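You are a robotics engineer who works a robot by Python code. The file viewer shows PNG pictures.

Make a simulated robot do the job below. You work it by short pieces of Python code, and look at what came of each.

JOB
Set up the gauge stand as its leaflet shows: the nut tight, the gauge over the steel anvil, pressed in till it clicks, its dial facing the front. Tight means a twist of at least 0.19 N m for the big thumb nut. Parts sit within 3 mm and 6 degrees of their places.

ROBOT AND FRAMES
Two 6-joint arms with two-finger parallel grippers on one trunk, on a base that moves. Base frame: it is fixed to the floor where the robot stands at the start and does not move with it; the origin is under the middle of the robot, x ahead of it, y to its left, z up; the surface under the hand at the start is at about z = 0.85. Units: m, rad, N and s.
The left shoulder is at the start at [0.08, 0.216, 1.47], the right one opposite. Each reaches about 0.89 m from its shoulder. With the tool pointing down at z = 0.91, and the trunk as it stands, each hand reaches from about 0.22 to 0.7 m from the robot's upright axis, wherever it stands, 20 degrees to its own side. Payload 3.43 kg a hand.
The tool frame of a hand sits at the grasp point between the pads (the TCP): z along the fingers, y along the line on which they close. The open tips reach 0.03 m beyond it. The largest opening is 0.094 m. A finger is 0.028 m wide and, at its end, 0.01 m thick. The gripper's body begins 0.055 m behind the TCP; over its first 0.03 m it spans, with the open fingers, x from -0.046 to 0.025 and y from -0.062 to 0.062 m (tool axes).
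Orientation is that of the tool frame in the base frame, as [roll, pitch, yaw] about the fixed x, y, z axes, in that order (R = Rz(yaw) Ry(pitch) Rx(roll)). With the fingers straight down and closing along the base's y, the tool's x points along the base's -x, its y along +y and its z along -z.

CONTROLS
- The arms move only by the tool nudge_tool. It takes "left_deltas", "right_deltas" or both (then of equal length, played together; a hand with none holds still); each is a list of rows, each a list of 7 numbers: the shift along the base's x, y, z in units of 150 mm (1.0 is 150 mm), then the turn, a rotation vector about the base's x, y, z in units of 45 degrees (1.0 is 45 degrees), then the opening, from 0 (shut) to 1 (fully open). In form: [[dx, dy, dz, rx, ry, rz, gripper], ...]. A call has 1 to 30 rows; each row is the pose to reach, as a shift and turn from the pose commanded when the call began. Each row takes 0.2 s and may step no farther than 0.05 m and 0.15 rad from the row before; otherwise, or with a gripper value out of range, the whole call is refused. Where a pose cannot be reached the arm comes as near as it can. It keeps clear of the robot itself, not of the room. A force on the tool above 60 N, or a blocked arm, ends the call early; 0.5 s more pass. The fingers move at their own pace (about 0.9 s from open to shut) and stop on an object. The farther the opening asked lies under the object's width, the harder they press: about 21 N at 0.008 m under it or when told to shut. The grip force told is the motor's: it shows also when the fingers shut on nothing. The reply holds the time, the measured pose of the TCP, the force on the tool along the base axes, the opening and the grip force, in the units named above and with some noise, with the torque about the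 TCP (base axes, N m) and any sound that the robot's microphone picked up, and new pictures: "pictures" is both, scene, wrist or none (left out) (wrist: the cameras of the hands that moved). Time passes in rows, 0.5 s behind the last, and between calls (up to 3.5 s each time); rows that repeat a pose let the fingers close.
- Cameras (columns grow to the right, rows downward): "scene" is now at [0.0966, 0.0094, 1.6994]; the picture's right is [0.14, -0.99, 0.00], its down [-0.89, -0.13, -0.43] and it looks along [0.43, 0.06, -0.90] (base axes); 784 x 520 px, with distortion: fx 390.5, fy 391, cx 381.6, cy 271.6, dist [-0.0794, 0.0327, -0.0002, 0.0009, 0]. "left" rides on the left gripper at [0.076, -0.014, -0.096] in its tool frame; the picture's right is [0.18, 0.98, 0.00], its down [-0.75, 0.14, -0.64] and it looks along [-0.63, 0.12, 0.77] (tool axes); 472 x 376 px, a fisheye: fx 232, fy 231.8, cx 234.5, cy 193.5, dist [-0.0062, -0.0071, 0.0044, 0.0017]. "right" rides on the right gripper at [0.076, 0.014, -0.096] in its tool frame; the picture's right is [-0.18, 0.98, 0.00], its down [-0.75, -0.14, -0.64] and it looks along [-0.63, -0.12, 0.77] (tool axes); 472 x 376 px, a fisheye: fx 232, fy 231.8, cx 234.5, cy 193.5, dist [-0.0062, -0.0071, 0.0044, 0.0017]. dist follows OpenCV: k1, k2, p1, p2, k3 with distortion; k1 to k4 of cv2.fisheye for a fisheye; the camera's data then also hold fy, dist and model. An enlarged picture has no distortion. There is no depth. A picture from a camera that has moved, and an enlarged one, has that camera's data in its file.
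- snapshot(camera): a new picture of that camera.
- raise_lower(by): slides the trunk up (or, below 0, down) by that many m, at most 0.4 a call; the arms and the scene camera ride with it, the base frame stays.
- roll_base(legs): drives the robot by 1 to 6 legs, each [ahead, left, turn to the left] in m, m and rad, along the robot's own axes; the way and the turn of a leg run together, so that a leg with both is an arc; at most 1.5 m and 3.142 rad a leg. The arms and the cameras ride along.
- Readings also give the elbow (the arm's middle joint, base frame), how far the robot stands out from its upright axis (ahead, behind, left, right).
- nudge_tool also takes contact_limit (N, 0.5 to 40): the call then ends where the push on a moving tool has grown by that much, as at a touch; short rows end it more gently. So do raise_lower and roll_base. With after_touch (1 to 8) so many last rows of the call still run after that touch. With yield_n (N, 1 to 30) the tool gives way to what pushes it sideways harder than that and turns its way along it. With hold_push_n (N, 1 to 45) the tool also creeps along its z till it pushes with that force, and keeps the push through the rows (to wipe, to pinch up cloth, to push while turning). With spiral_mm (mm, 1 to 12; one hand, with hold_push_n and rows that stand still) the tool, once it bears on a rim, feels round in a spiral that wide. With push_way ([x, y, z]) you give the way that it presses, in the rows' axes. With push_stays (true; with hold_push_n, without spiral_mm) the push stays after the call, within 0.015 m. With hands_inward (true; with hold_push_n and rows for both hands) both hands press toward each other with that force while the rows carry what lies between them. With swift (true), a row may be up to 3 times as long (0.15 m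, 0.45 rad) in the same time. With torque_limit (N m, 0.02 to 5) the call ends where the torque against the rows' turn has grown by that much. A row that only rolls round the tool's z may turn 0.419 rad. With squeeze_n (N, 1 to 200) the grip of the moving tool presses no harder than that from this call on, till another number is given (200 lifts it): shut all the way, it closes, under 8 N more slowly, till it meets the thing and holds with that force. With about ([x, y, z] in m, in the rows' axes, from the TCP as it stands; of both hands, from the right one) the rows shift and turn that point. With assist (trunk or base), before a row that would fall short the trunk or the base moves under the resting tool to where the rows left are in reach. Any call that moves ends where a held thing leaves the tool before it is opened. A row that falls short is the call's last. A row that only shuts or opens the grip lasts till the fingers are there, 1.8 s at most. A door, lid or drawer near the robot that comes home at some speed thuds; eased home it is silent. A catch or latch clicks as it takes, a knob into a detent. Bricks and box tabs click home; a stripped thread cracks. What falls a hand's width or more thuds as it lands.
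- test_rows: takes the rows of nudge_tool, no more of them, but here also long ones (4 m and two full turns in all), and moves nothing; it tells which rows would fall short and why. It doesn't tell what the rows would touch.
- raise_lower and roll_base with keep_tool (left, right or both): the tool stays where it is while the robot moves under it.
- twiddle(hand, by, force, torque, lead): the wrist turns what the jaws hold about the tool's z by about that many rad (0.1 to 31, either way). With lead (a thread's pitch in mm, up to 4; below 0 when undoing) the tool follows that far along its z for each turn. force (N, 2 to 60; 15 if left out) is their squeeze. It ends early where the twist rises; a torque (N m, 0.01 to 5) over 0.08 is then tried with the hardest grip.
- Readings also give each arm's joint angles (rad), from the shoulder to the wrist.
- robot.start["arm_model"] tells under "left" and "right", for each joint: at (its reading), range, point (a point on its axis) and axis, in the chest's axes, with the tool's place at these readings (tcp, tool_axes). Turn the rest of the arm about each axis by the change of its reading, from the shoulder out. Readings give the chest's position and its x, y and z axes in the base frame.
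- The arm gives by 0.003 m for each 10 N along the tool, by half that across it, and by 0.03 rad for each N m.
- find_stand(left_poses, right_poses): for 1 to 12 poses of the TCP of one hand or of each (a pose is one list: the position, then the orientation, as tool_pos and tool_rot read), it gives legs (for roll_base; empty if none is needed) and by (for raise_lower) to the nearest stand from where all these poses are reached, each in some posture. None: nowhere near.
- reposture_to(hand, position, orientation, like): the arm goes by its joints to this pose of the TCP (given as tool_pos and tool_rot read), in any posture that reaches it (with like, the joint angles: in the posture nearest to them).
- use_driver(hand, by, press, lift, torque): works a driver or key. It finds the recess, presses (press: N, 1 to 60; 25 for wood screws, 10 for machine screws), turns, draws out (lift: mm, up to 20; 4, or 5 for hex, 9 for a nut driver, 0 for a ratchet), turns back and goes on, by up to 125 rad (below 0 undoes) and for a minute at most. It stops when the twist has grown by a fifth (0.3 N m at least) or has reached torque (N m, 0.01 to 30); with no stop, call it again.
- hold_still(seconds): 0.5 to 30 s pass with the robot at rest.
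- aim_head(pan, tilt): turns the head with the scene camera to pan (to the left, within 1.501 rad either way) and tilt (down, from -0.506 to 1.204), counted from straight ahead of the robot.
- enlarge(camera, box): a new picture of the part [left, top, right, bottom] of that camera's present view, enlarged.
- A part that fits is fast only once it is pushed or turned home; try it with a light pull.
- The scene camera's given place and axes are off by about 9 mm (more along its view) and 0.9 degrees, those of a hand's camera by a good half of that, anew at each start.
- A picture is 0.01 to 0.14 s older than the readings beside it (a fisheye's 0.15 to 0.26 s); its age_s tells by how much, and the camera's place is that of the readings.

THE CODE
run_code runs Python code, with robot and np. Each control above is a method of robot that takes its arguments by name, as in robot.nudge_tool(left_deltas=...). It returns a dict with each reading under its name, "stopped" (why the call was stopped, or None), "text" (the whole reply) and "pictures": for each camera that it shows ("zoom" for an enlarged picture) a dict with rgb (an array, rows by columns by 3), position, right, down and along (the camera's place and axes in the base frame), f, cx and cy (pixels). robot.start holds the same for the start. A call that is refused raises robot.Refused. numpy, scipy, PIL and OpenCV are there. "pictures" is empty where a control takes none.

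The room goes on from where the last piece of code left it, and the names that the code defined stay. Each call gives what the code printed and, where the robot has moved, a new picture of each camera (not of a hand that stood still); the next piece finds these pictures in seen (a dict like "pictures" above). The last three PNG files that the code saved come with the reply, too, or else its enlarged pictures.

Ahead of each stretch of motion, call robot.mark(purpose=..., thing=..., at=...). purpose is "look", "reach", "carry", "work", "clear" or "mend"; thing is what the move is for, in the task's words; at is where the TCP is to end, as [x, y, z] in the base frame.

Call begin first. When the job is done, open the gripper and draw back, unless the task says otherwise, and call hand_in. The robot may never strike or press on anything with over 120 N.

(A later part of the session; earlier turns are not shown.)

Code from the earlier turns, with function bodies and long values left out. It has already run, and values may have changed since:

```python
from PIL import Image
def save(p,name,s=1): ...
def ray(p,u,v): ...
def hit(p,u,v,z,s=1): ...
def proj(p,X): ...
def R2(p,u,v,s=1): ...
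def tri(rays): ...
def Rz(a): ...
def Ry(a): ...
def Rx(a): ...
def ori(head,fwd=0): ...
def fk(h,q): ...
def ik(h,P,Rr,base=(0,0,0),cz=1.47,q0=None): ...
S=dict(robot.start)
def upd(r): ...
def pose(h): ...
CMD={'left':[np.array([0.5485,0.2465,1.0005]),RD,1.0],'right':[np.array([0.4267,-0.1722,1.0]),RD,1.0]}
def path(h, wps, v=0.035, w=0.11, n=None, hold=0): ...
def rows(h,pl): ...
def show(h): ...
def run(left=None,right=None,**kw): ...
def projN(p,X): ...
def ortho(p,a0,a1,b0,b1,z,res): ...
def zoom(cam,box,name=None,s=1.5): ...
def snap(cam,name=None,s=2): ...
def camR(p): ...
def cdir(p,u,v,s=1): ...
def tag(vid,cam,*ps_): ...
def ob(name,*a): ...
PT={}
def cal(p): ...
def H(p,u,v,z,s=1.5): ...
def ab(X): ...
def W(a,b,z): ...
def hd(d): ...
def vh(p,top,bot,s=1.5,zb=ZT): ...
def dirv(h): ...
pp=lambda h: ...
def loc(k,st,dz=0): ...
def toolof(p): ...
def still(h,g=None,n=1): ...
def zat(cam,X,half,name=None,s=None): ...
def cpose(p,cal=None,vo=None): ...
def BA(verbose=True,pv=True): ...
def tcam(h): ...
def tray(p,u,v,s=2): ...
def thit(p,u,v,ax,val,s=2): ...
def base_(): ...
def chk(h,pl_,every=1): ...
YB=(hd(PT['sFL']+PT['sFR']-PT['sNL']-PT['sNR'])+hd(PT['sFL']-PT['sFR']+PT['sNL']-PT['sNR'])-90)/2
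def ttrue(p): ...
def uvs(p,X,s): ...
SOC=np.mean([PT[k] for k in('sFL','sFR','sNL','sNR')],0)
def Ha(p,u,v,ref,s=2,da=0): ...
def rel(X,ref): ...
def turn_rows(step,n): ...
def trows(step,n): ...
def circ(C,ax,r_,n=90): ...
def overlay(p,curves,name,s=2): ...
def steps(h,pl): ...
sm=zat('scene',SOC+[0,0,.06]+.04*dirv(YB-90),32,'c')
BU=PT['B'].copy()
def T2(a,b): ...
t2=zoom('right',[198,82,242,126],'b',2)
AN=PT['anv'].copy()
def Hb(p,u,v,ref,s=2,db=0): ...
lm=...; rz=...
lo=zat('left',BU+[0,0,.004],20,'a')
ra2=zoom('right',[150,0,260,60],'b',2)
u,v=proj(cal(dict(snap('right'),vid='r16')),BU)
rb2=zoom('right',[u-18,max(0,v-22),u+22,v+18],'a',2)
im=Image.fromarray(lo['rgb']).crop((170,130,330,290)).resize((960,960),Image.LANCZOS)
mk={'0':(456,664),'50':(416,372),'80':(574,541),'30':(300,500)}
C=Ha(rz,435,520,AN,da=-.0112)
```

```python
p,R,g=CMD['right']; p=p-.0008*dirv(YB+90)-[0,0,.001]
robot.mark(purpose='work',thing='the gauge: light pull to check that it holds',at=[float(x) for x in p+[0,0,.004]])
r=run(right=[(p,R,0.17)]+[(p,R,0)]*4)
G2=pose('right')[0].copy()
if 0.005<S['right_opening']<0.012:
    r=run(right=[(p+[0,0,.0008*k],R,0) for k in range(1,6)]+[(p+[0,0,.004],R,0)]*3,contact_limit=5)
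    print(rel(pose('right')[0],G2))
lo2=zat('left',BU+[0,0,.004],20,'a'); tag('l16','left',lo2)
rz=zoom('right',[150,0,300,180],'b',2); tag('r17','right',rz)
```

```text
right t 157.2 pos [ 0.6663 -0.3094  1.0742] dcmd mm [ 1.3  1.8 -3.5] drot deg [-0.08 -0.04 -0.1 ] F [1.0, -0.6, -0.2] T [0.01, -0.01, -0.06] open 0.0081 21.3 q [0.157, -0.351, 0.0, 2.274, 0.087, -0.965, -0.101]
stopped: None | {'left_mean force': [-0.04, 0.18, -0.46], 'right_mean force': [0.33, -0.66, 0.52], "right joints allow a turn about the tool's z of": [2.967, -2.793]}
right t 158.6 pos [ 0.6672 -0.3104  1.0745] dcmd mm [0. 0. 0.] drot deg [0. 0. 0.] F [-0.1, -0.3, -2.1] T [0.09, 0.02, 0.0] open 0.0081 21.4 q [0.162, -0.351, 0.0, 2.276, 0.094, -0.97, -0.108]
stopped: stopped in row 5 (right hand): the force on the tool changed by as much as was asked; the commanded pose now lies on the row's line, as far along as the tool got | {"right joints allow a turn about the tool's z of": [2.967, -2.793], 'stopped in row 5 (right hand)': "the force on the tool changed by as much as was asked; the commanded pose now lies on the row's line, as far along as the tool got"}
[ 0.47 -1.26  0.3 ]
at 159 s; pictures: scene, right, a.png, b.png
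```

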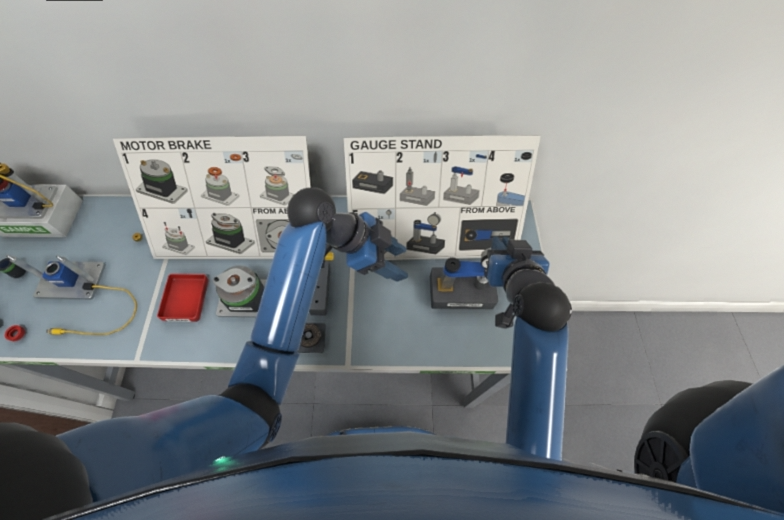

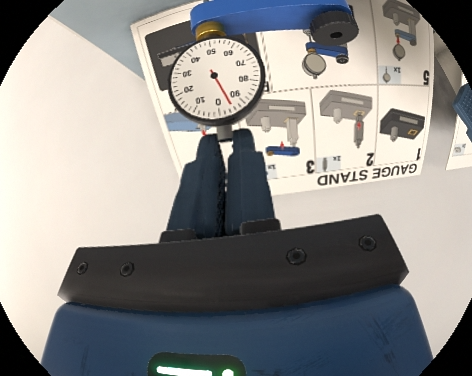

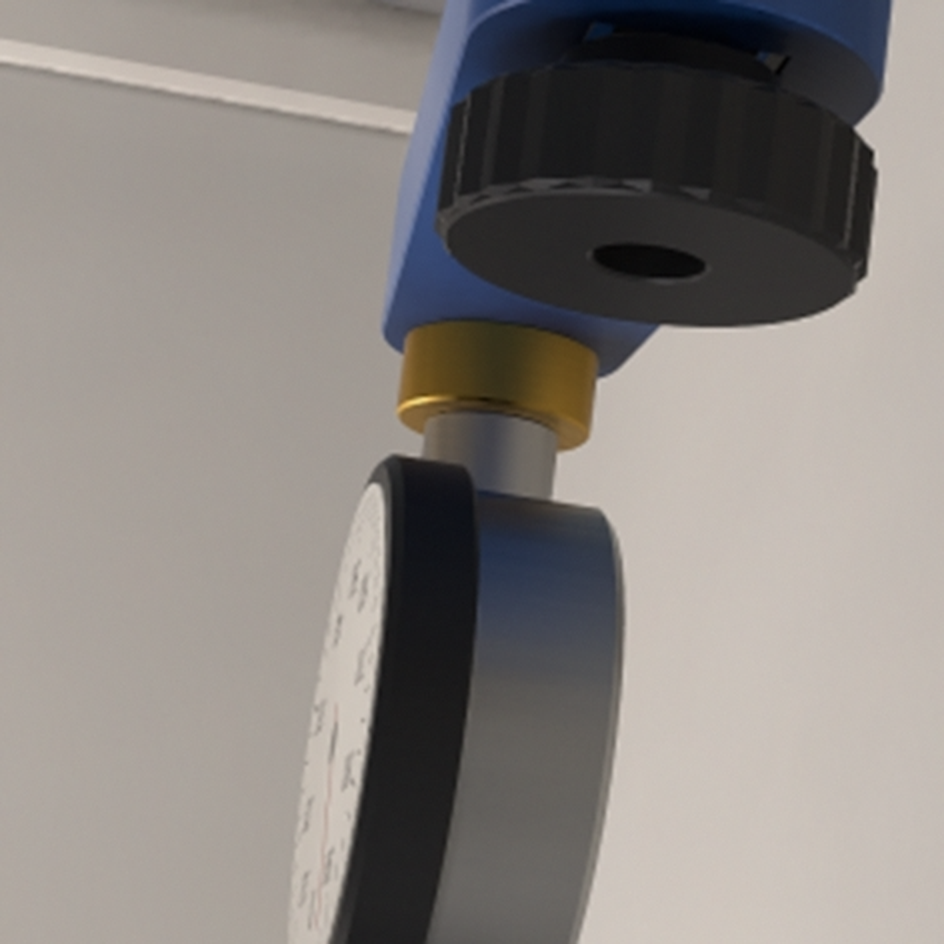

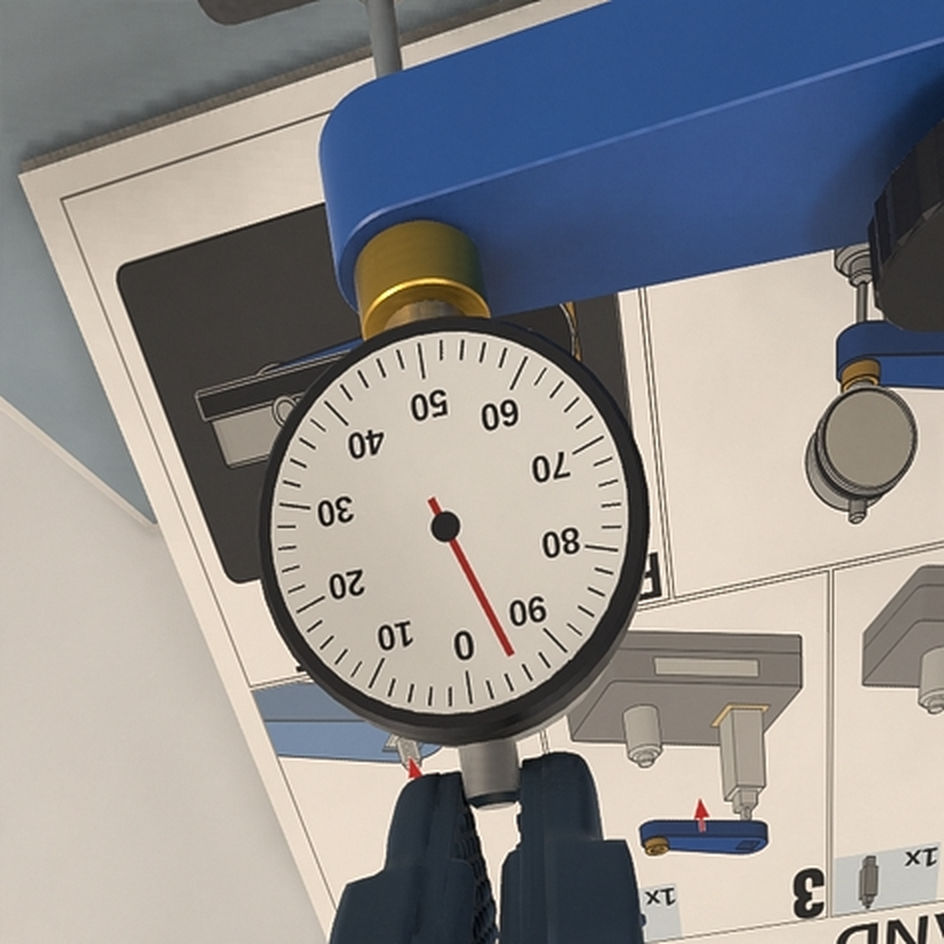

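```python
RE=W(.36,-.535,1.075)
robot.mark(purpose='clear',thing='the gauge stand',at=[float(x) for x in RE])
r=run(right=still('right',0.4))
p,R,g=CMD['right']
pr_=path('right',[(p-.025*dirv(YB)+[0,0,.012],R,0.7),(RE,ori(YB+4,48),1.0)],v=0.022,hold=1)
pl_=path('left',[(W(.45,-.265,1.055),CMD['left'][1],1.0)],n=len(pr_)-1,hold=1)
t=robot.test_rows(left_deltas=rows('left',pl_),right_deltas=rows('right',pr_))['text'];print(t)
if 'would fall short' not in t:
    r=run(left=pl_,right=pr_)
    f1=zat('right',SOC+[0,0,.07]+.045*dirv(YB-90),95,'a'); tag('r18','right',f1)
    f2=zat('left',SOC+[0,0,.07]+.03*dirv(YB-90),75,'b'); tag('l18','left',f2)
    f3=zat('scene',SOC+[0,0,.07]+.045*dirv(YB-90),38,'c'); tag('s3','scene',f3)
```

```text
right t 159.4 pos [ 0.6658 -0.3106  1.076 ] dcmd mm [-1.4 -0.2  1.5] drot deg [-0.03 -0.01 -0.05] F [-0.1, -0.2, -0.6] T [-0.02, -0.01, 0.02] open 0.0372 0.1 q [0.162, -0.351, 0.0, 2.279, 0.094, -0.972, -0.106]
stopped: None | {'left_mean force': [0.21, -0.04, -0.14], 'right_mean force': [0.12, 0.31, -1.26], "right joints allow a turn about the tool's z of": [2.967, -2.793]}
right hand would fall short: row 7, 8, 9, 10 (row 7: the arm would meet the robot's body; short by 0.021 m and 0.035 rad; no clear posture reaches the last pose from here; it does with the base -0.1 m ahead and 0.0 to the left; it does with the tool turned by [-0.157, -0.07, -0.192] rad about the base axes; with assist the robot looks for a place from which the rows are in reach)
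at 159 s; pictures: scene, right
```

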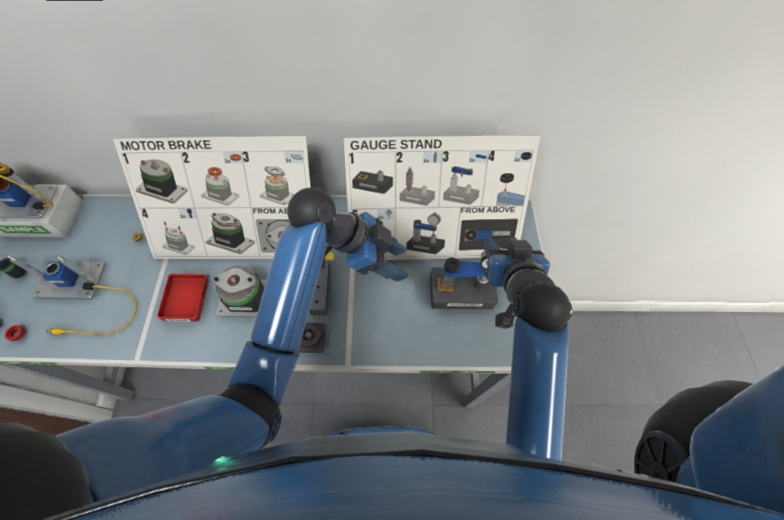

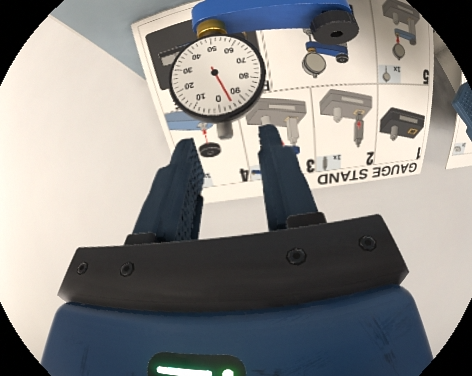

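```python
p,R,g=CMD['right']
for RE,Re in ((W(.38,-.60,1.05),ori(YB+8,42)),(W(.39,-.62,1.05),ori(YB+10,38)),(W(.40,-.63,1.05),ori(YB+12,35))):
    pr_=path('right',[(p-.03*dirv(YB)+[0,0,.01],R,0.7),(RE,Re,1.0)],v=0.022,hold=1)
    pl_=path('left',[(W(.45,-.265,1.055),CMD['left'][1],1.0)],n=len(pr_)-1,hold=1)
    t=robot.test_rows(left_deltas=rows('left',pl_),right_deltas=rows('right',pr_))['text'];print(t)
    if 'would fall short' not in t: break
if 'would fall short' not in t:
    robot.mark(purpose='clear',thing='the gauge stand',at=[float(x) for x in RE])
    r=run(left=pl_,right=pr_)
    f1=zat('right',SOC+[0,0,.07]+.045*dirv(YB-90),90,'a'); tag('r18','right',f1)
    f2=zat('left',SOC+[0,0,.07]+.03*dirv(YB-90),75,'b'); tag('l18','left',f2)
    f3=zat('scene',SOC+[0,0,.07]+.045*dirv(YB-90),38,'c'); tag('s3','scene',f3)
```

```text
right hand would fall short: row 5, 6, 7, 8, 9, 10 (row 5: the arm would meet the robot's body; short by 0.007 m and 0.017 rad; no clear posture reaches the last pose from here; it does with the base -0.071 m ahead and 0.071 to the left; it does with the tool turned by [-0.332, -0.192, -0.349] rad about the base axes; with assist the robot looks for a place from which the rows are in reach)
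right hand would fall short: row 5, 6, 7, 8, 9, 10 (row 5: the arm would meet the robot's body; short by 0.011 m and 0.035 rad; no clear posture reaches the last pose from here; it does with the base 0.0 m ahead and 0.1 to the left; it does with the tool turned by [-0.14, 0.227, 0.0] rad about the base axes; with assist the robot looks for a place from which the rows are in reach)
right hand would fall short: row 5, 6, 7, 8, 9, 10 (row 5: the arm would meet the robot's body; short by 0.01 m and 0.035 rad; no clear posture reaches the last pose from here; it does with the base 0.0 m ahead and 0.1 to the left; it does with the tool turned by [-0.227, 0.07, -0.105] rad about the base axes; with assist the robot looks for a place from which the rows are in reach)
at 159 s; pictures: scene
```

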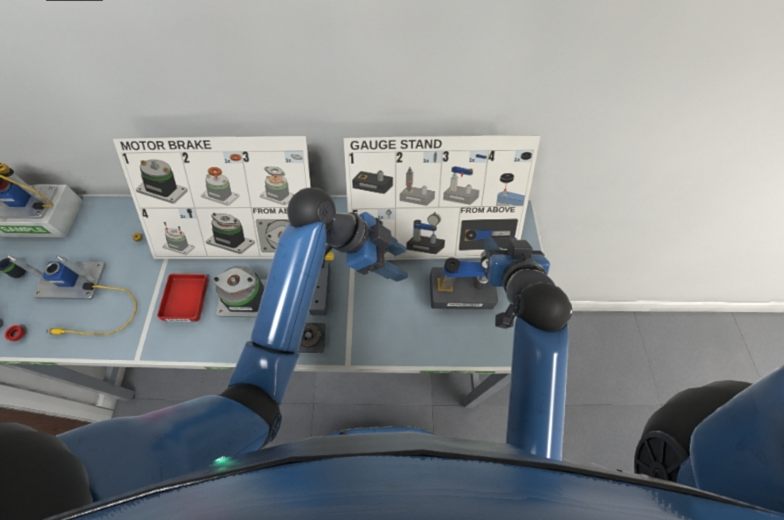

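```python
p,R,g=CMD['right']
for RE,Re in ((W(.36,-.51,1.04),ori(YB,50)),(W(.375,-.50,1.03),ori(YB,52))):
    pr_=path('right',[(p-.03*dirv(YB)+[0,0,.008],R,0.7),(RE,Re,1.0)],v=0.022,hold=1)
    pl_=path('left',[(W(.45,-.265,1.055),CMD['left'][1],1.0)],n=len(pr_)-1,hold=1)
    t=robot.test_rows(left_deltas=rows('left',pl_),right_deltas=rows('right',pr_))['text'];print(t)
    if 'would fall short' not in t: break
if 'would fall short' not in t:
    robot.mark(purpose='clear',thing='the gauge stand',at=[float(x) for x in RE])
    r=run(left=pl_,right=pr_)
    f1=zat('right',SOC+[0,0,.07]+.045*dirv(YB-90),90,'a'); tag('r18','right',f1)
    f2=zat('left',SOC+[0,0,.07]+.03*dirv(YB-90),75,'b'); tag('l18','left',f2)
    f3=zat('scene',SOC+[0,0,.07]+.045*dirv(YB-90),38,'c'); tag('s3','scene',f3)
```

```text
every row is in reach
left t 161.6 pos [ 0.5181 -0.075   1.0575] dcmd mm [1.3 0.3 2.5] drot deg [ 0.16 -0.2   0.34] F [0.0, -0.3, -0.4] T [0.01, 0.0, -0.01] open 0.0924 0.0 q [-0.194, 0.061, 0.0, 1.957, 0.707, -1.803, -1.155]
right t 161.6 pos [ 0.5235 -0.3373  1.0441] dcmd mm [-2.5 -1.1  4.1] drot deg [ 0.02 -0.2  -0.1 ] F [0.7, 0.8, 0.3] T [-0.03, -0.03, 0.04] open 0.0934 0.1 q [-0.014, -0.787, 0.0, 2.433, -0.093, -0.773, 0.119]
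stopped: None | {"left joints allow a turn about the tool's z of": [1.745, -4.014], "right joints allow a turn about the tool's z of": [2.793, -3.142]}
at 162 s; pictures: scene, right, left, a.png, b.png, c.png
```

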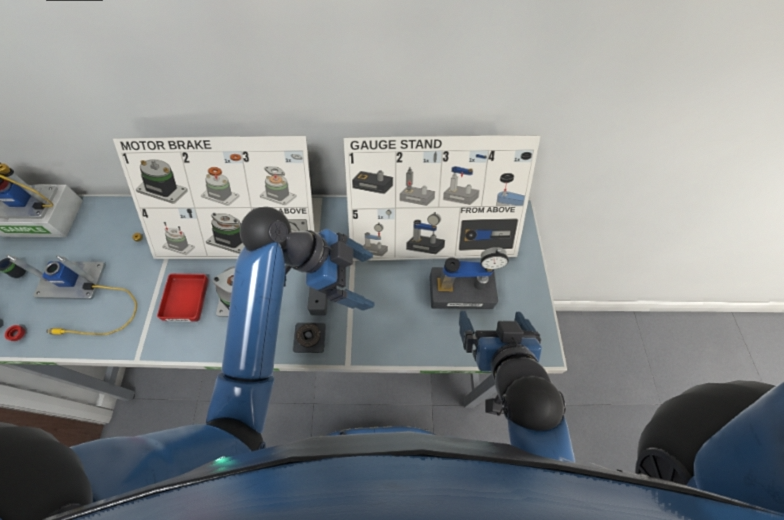

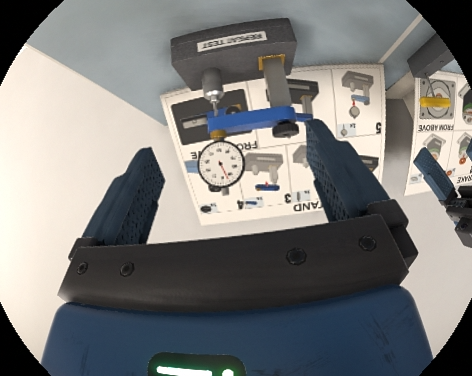

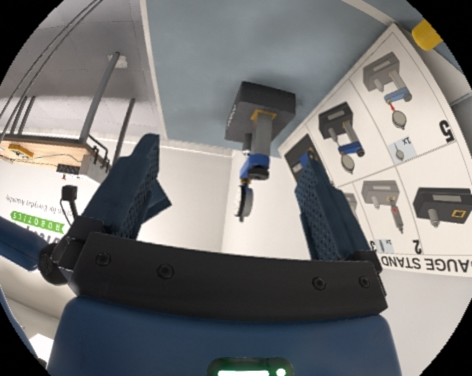

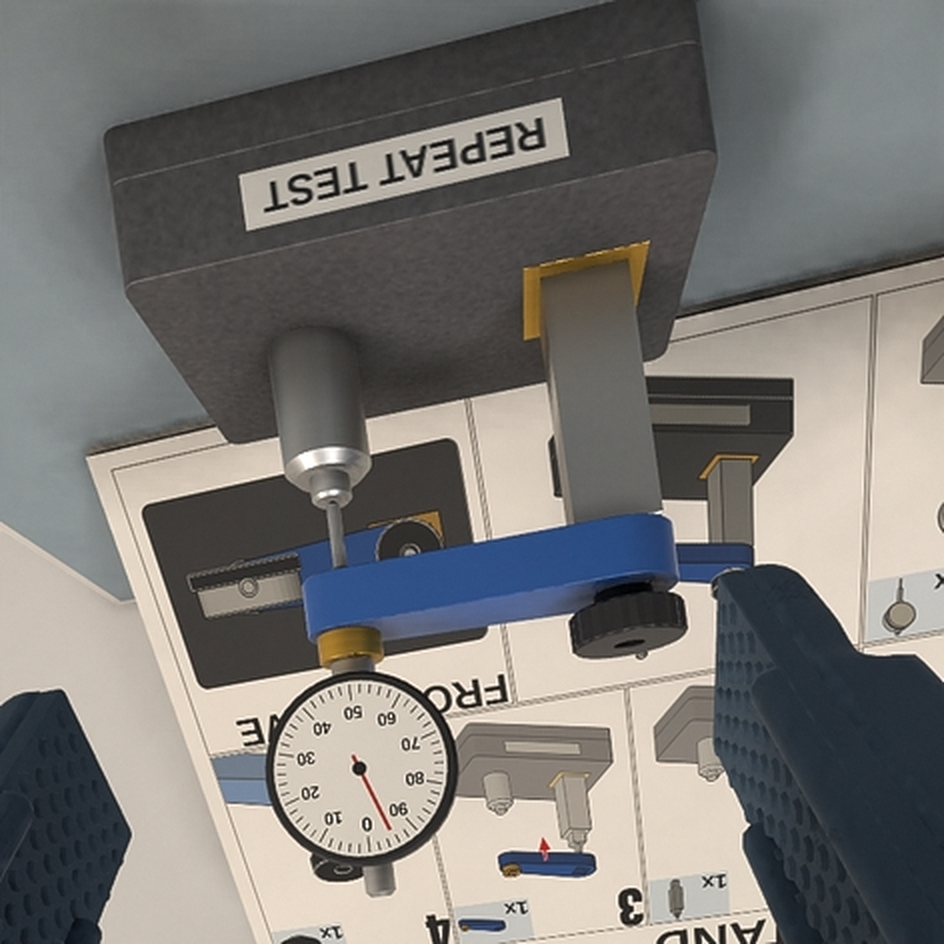

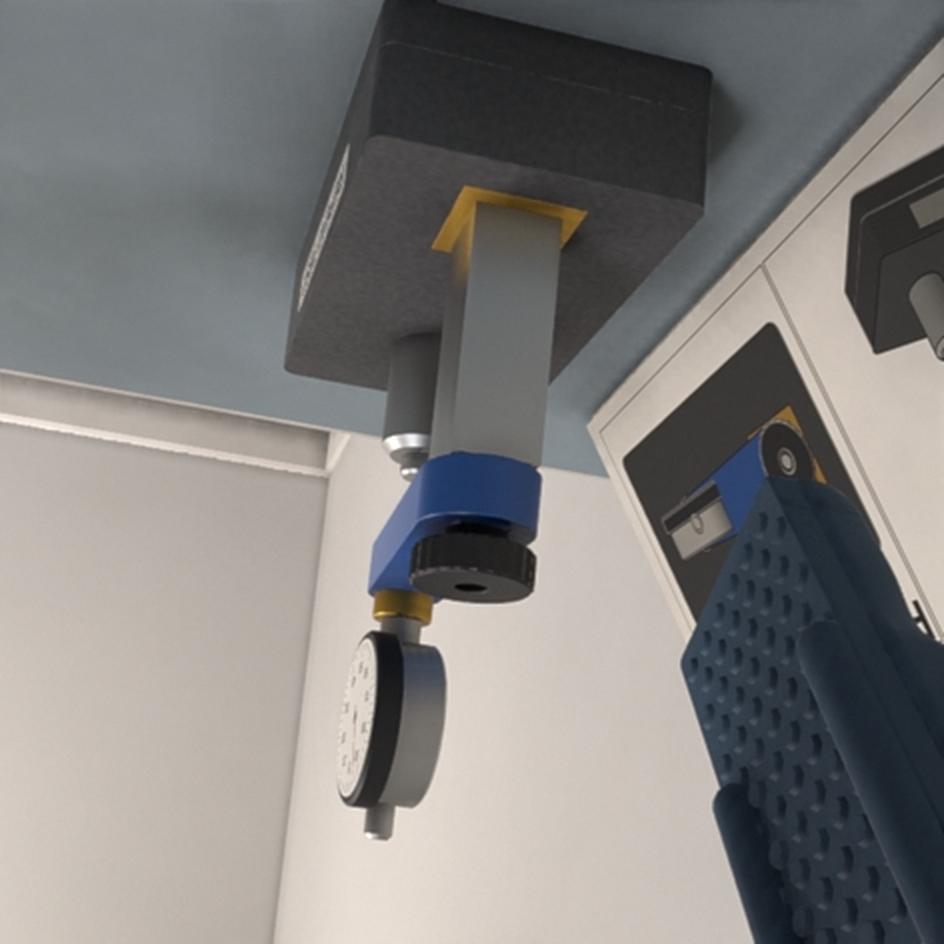

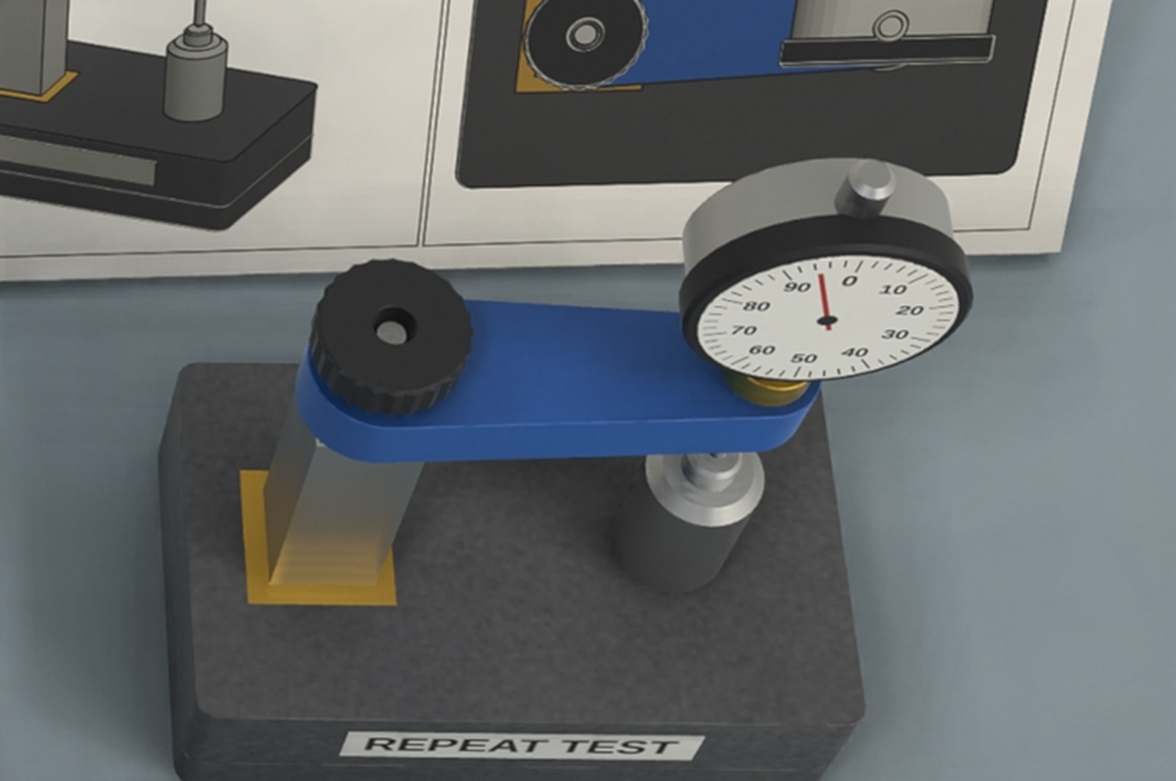

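```python
ob('sNR',(f1,523,269,2),(f2,431,249,2),(f3,397,606,1.5));ob('sNL',(f1,651,241,2),(f2,464,185,2),(f3,249,604,1.5));ob('sFL',(f2,588,211,2),(f3,239,471,1.5));ob('gfr',(f1,111,468,2),(f2,600,430,2),(f3,1028,228,1.5))
ob('fC',(f1,359,768,2),(f3,827,320,1.5),(f2,354,720,2));ob('fCap',(f3,870,178,1.5),(f2,377,838,2),(f1,381,894,2));ob('fNut',(f3,396,325,1.5),(f2,471,587,2),(f1,630,642,2))
ob('f80',(f1,427,780,2),(f3,737,303,1.5));ob('f30',(f1,293,757,2),(f3,914,338,1.5))
BA(('f',),False)
SOC=np.mean([PT[k] for k in('sFL','sFR','sNL','sNR')],0); AX=SOC+.08*dirv(YB-90)
print('dial centre',rel(PT['fC'],AX),'cap',rel(PT['fCap'],AX),'nut',rel(PT['fNut'],SOC),'dial yaw',hd(PT['f80']-PT['f30'])-90-YB)
sm3=zat('scene',SOC+[0,0,.06]+.04*dirv(YB-90),32)
Image.fromarray(np.hstack([sm['rgb'][120:300,180:360],sm3['rgb'][120:300,180:360]])).resize((1440,720),Image.LANCZOS).save('a.png')
zoom('right',[250,45,320,145],'b',2); snap('scene','c')
```

```text
cost 105.07621488170113 odo [0.0005 0.0007 0.0003] finger [0.0138 0.0009 0.0302]
scene [ 1.6 -4.4 -3.1] [0.56 0.65 0.11] sd [1.  1.3 0.9] [0.08 0.07 0.06]
left [ 0.8 -3.2  0.1] [ 0.14  0.21 -0.03] sd [0.2 0.4 0.6] [0.09 0.08 0.06]
right [3.  2.4 6.5] [-0.4   0.02 -0.11] sd [0.2 0.4 0.4] [0.12 0.08 0.05]
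f30 [ 0.6752 -0.3272  1.0099] [0.7 0.4 0.7] [0.7 0.5]
f80 [ 0.6618 -0.2917  1.022 ] [0.6 0.4 0.7] [0.9 0.6]
fC [ 0.6685 -0.3096  1.0162] [0.5 0.4 0.6] [0.7 0.1 0.9]
fCap [ 0.6791 -0.3055  1.0522] [0.5 0.4 0.6] [0.6 0.3 0.9]
fNut [ 0.6495 -0.2304  0.9907] [0.5 0.4 0.5] [0.7 0.1 1. ]
dial centre [-11.6   -1.02 126.25] cap [ -0.27  -1.18 162.28] nut [  0.02  -0.37 100.69] dial yaw -1.0612366996957263
at 162 s; pictures: a.png, b.png, c.png
```

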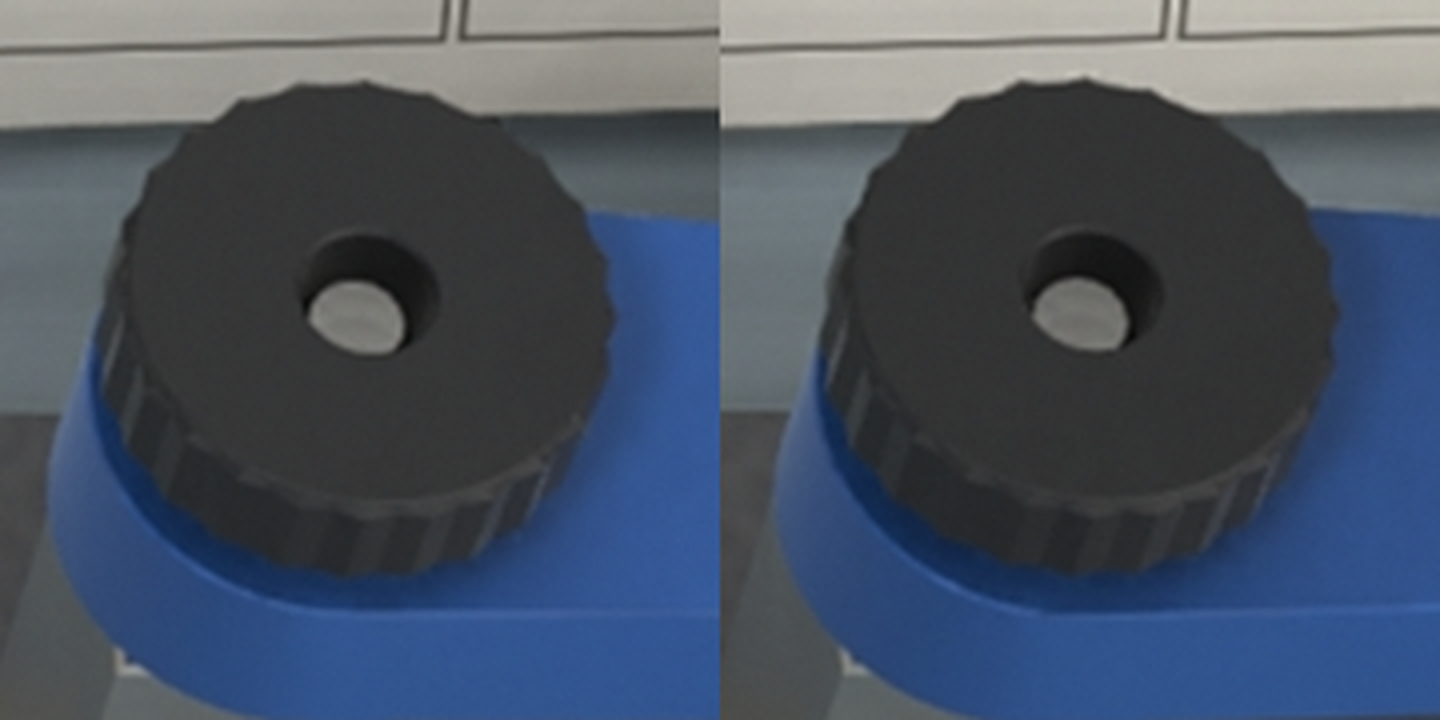

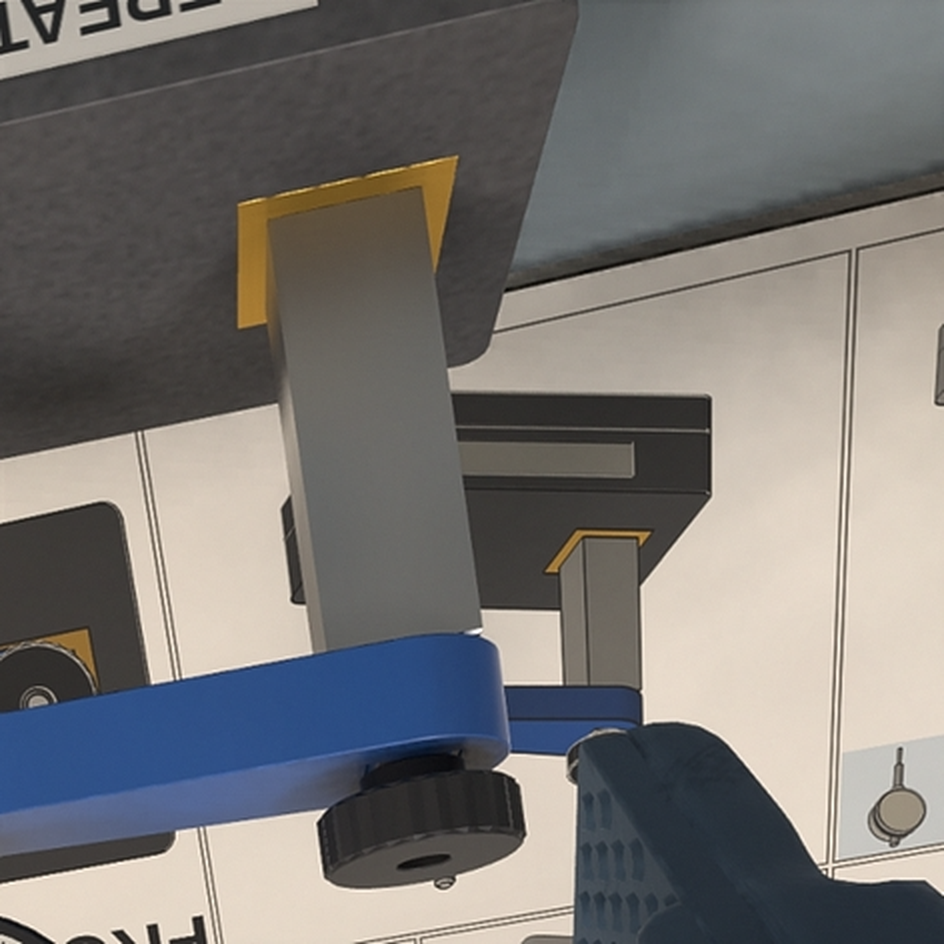

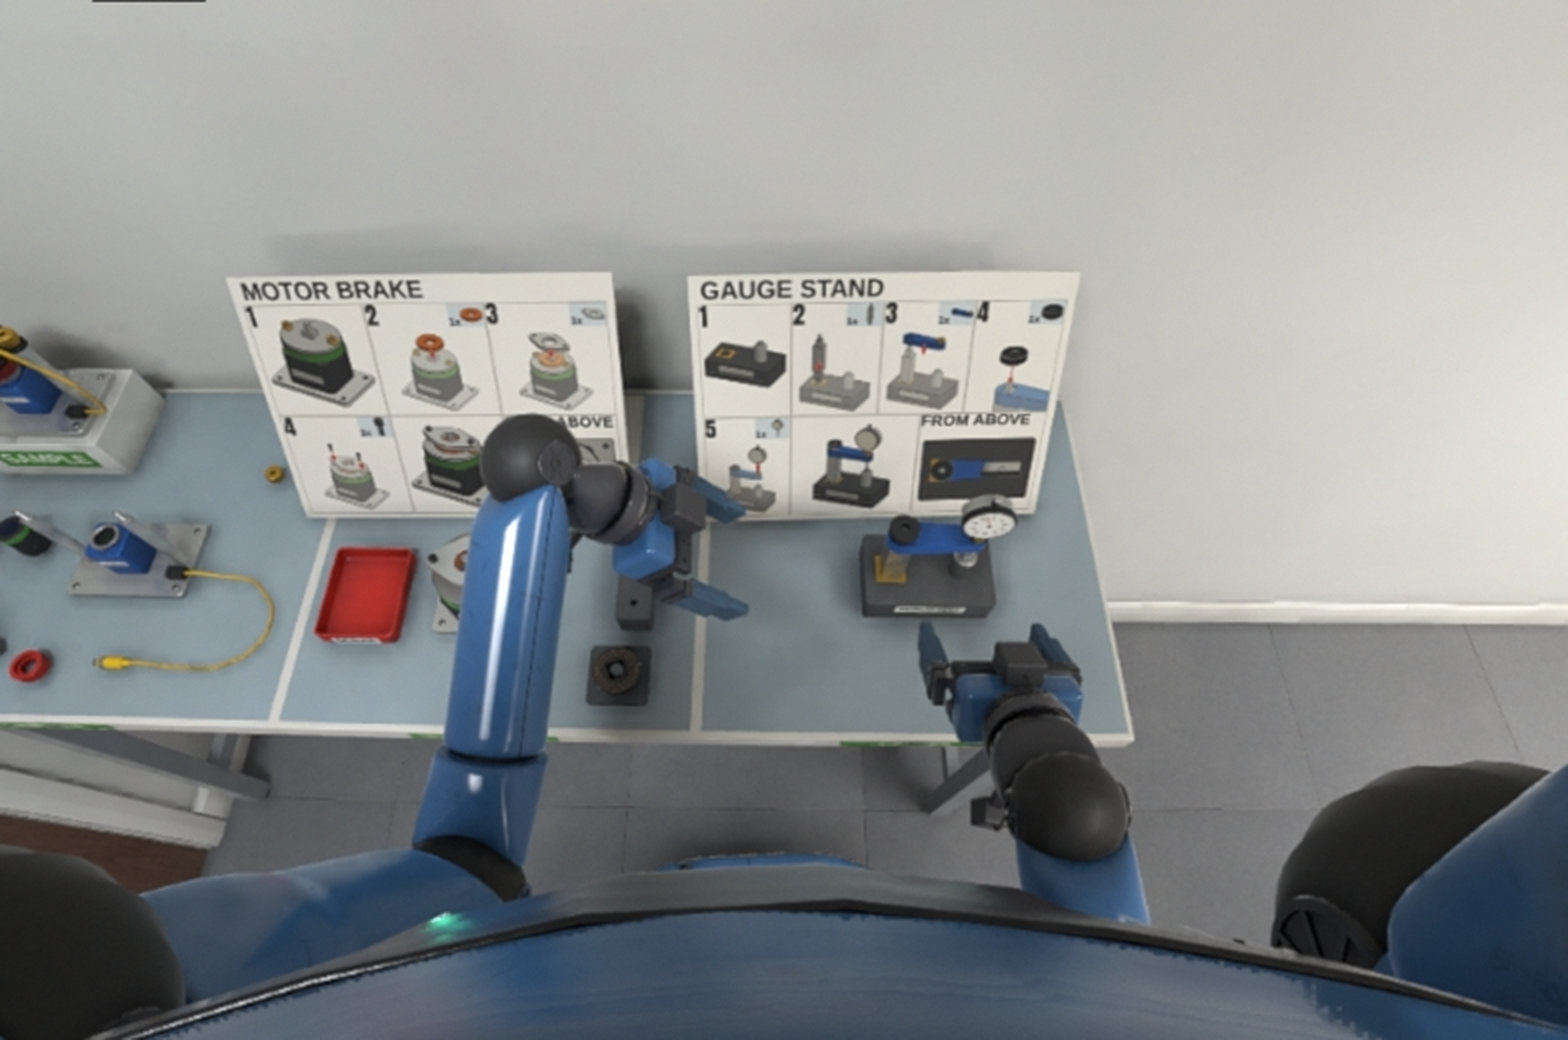

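Request:
hand_in()

```text
Handed in.
```

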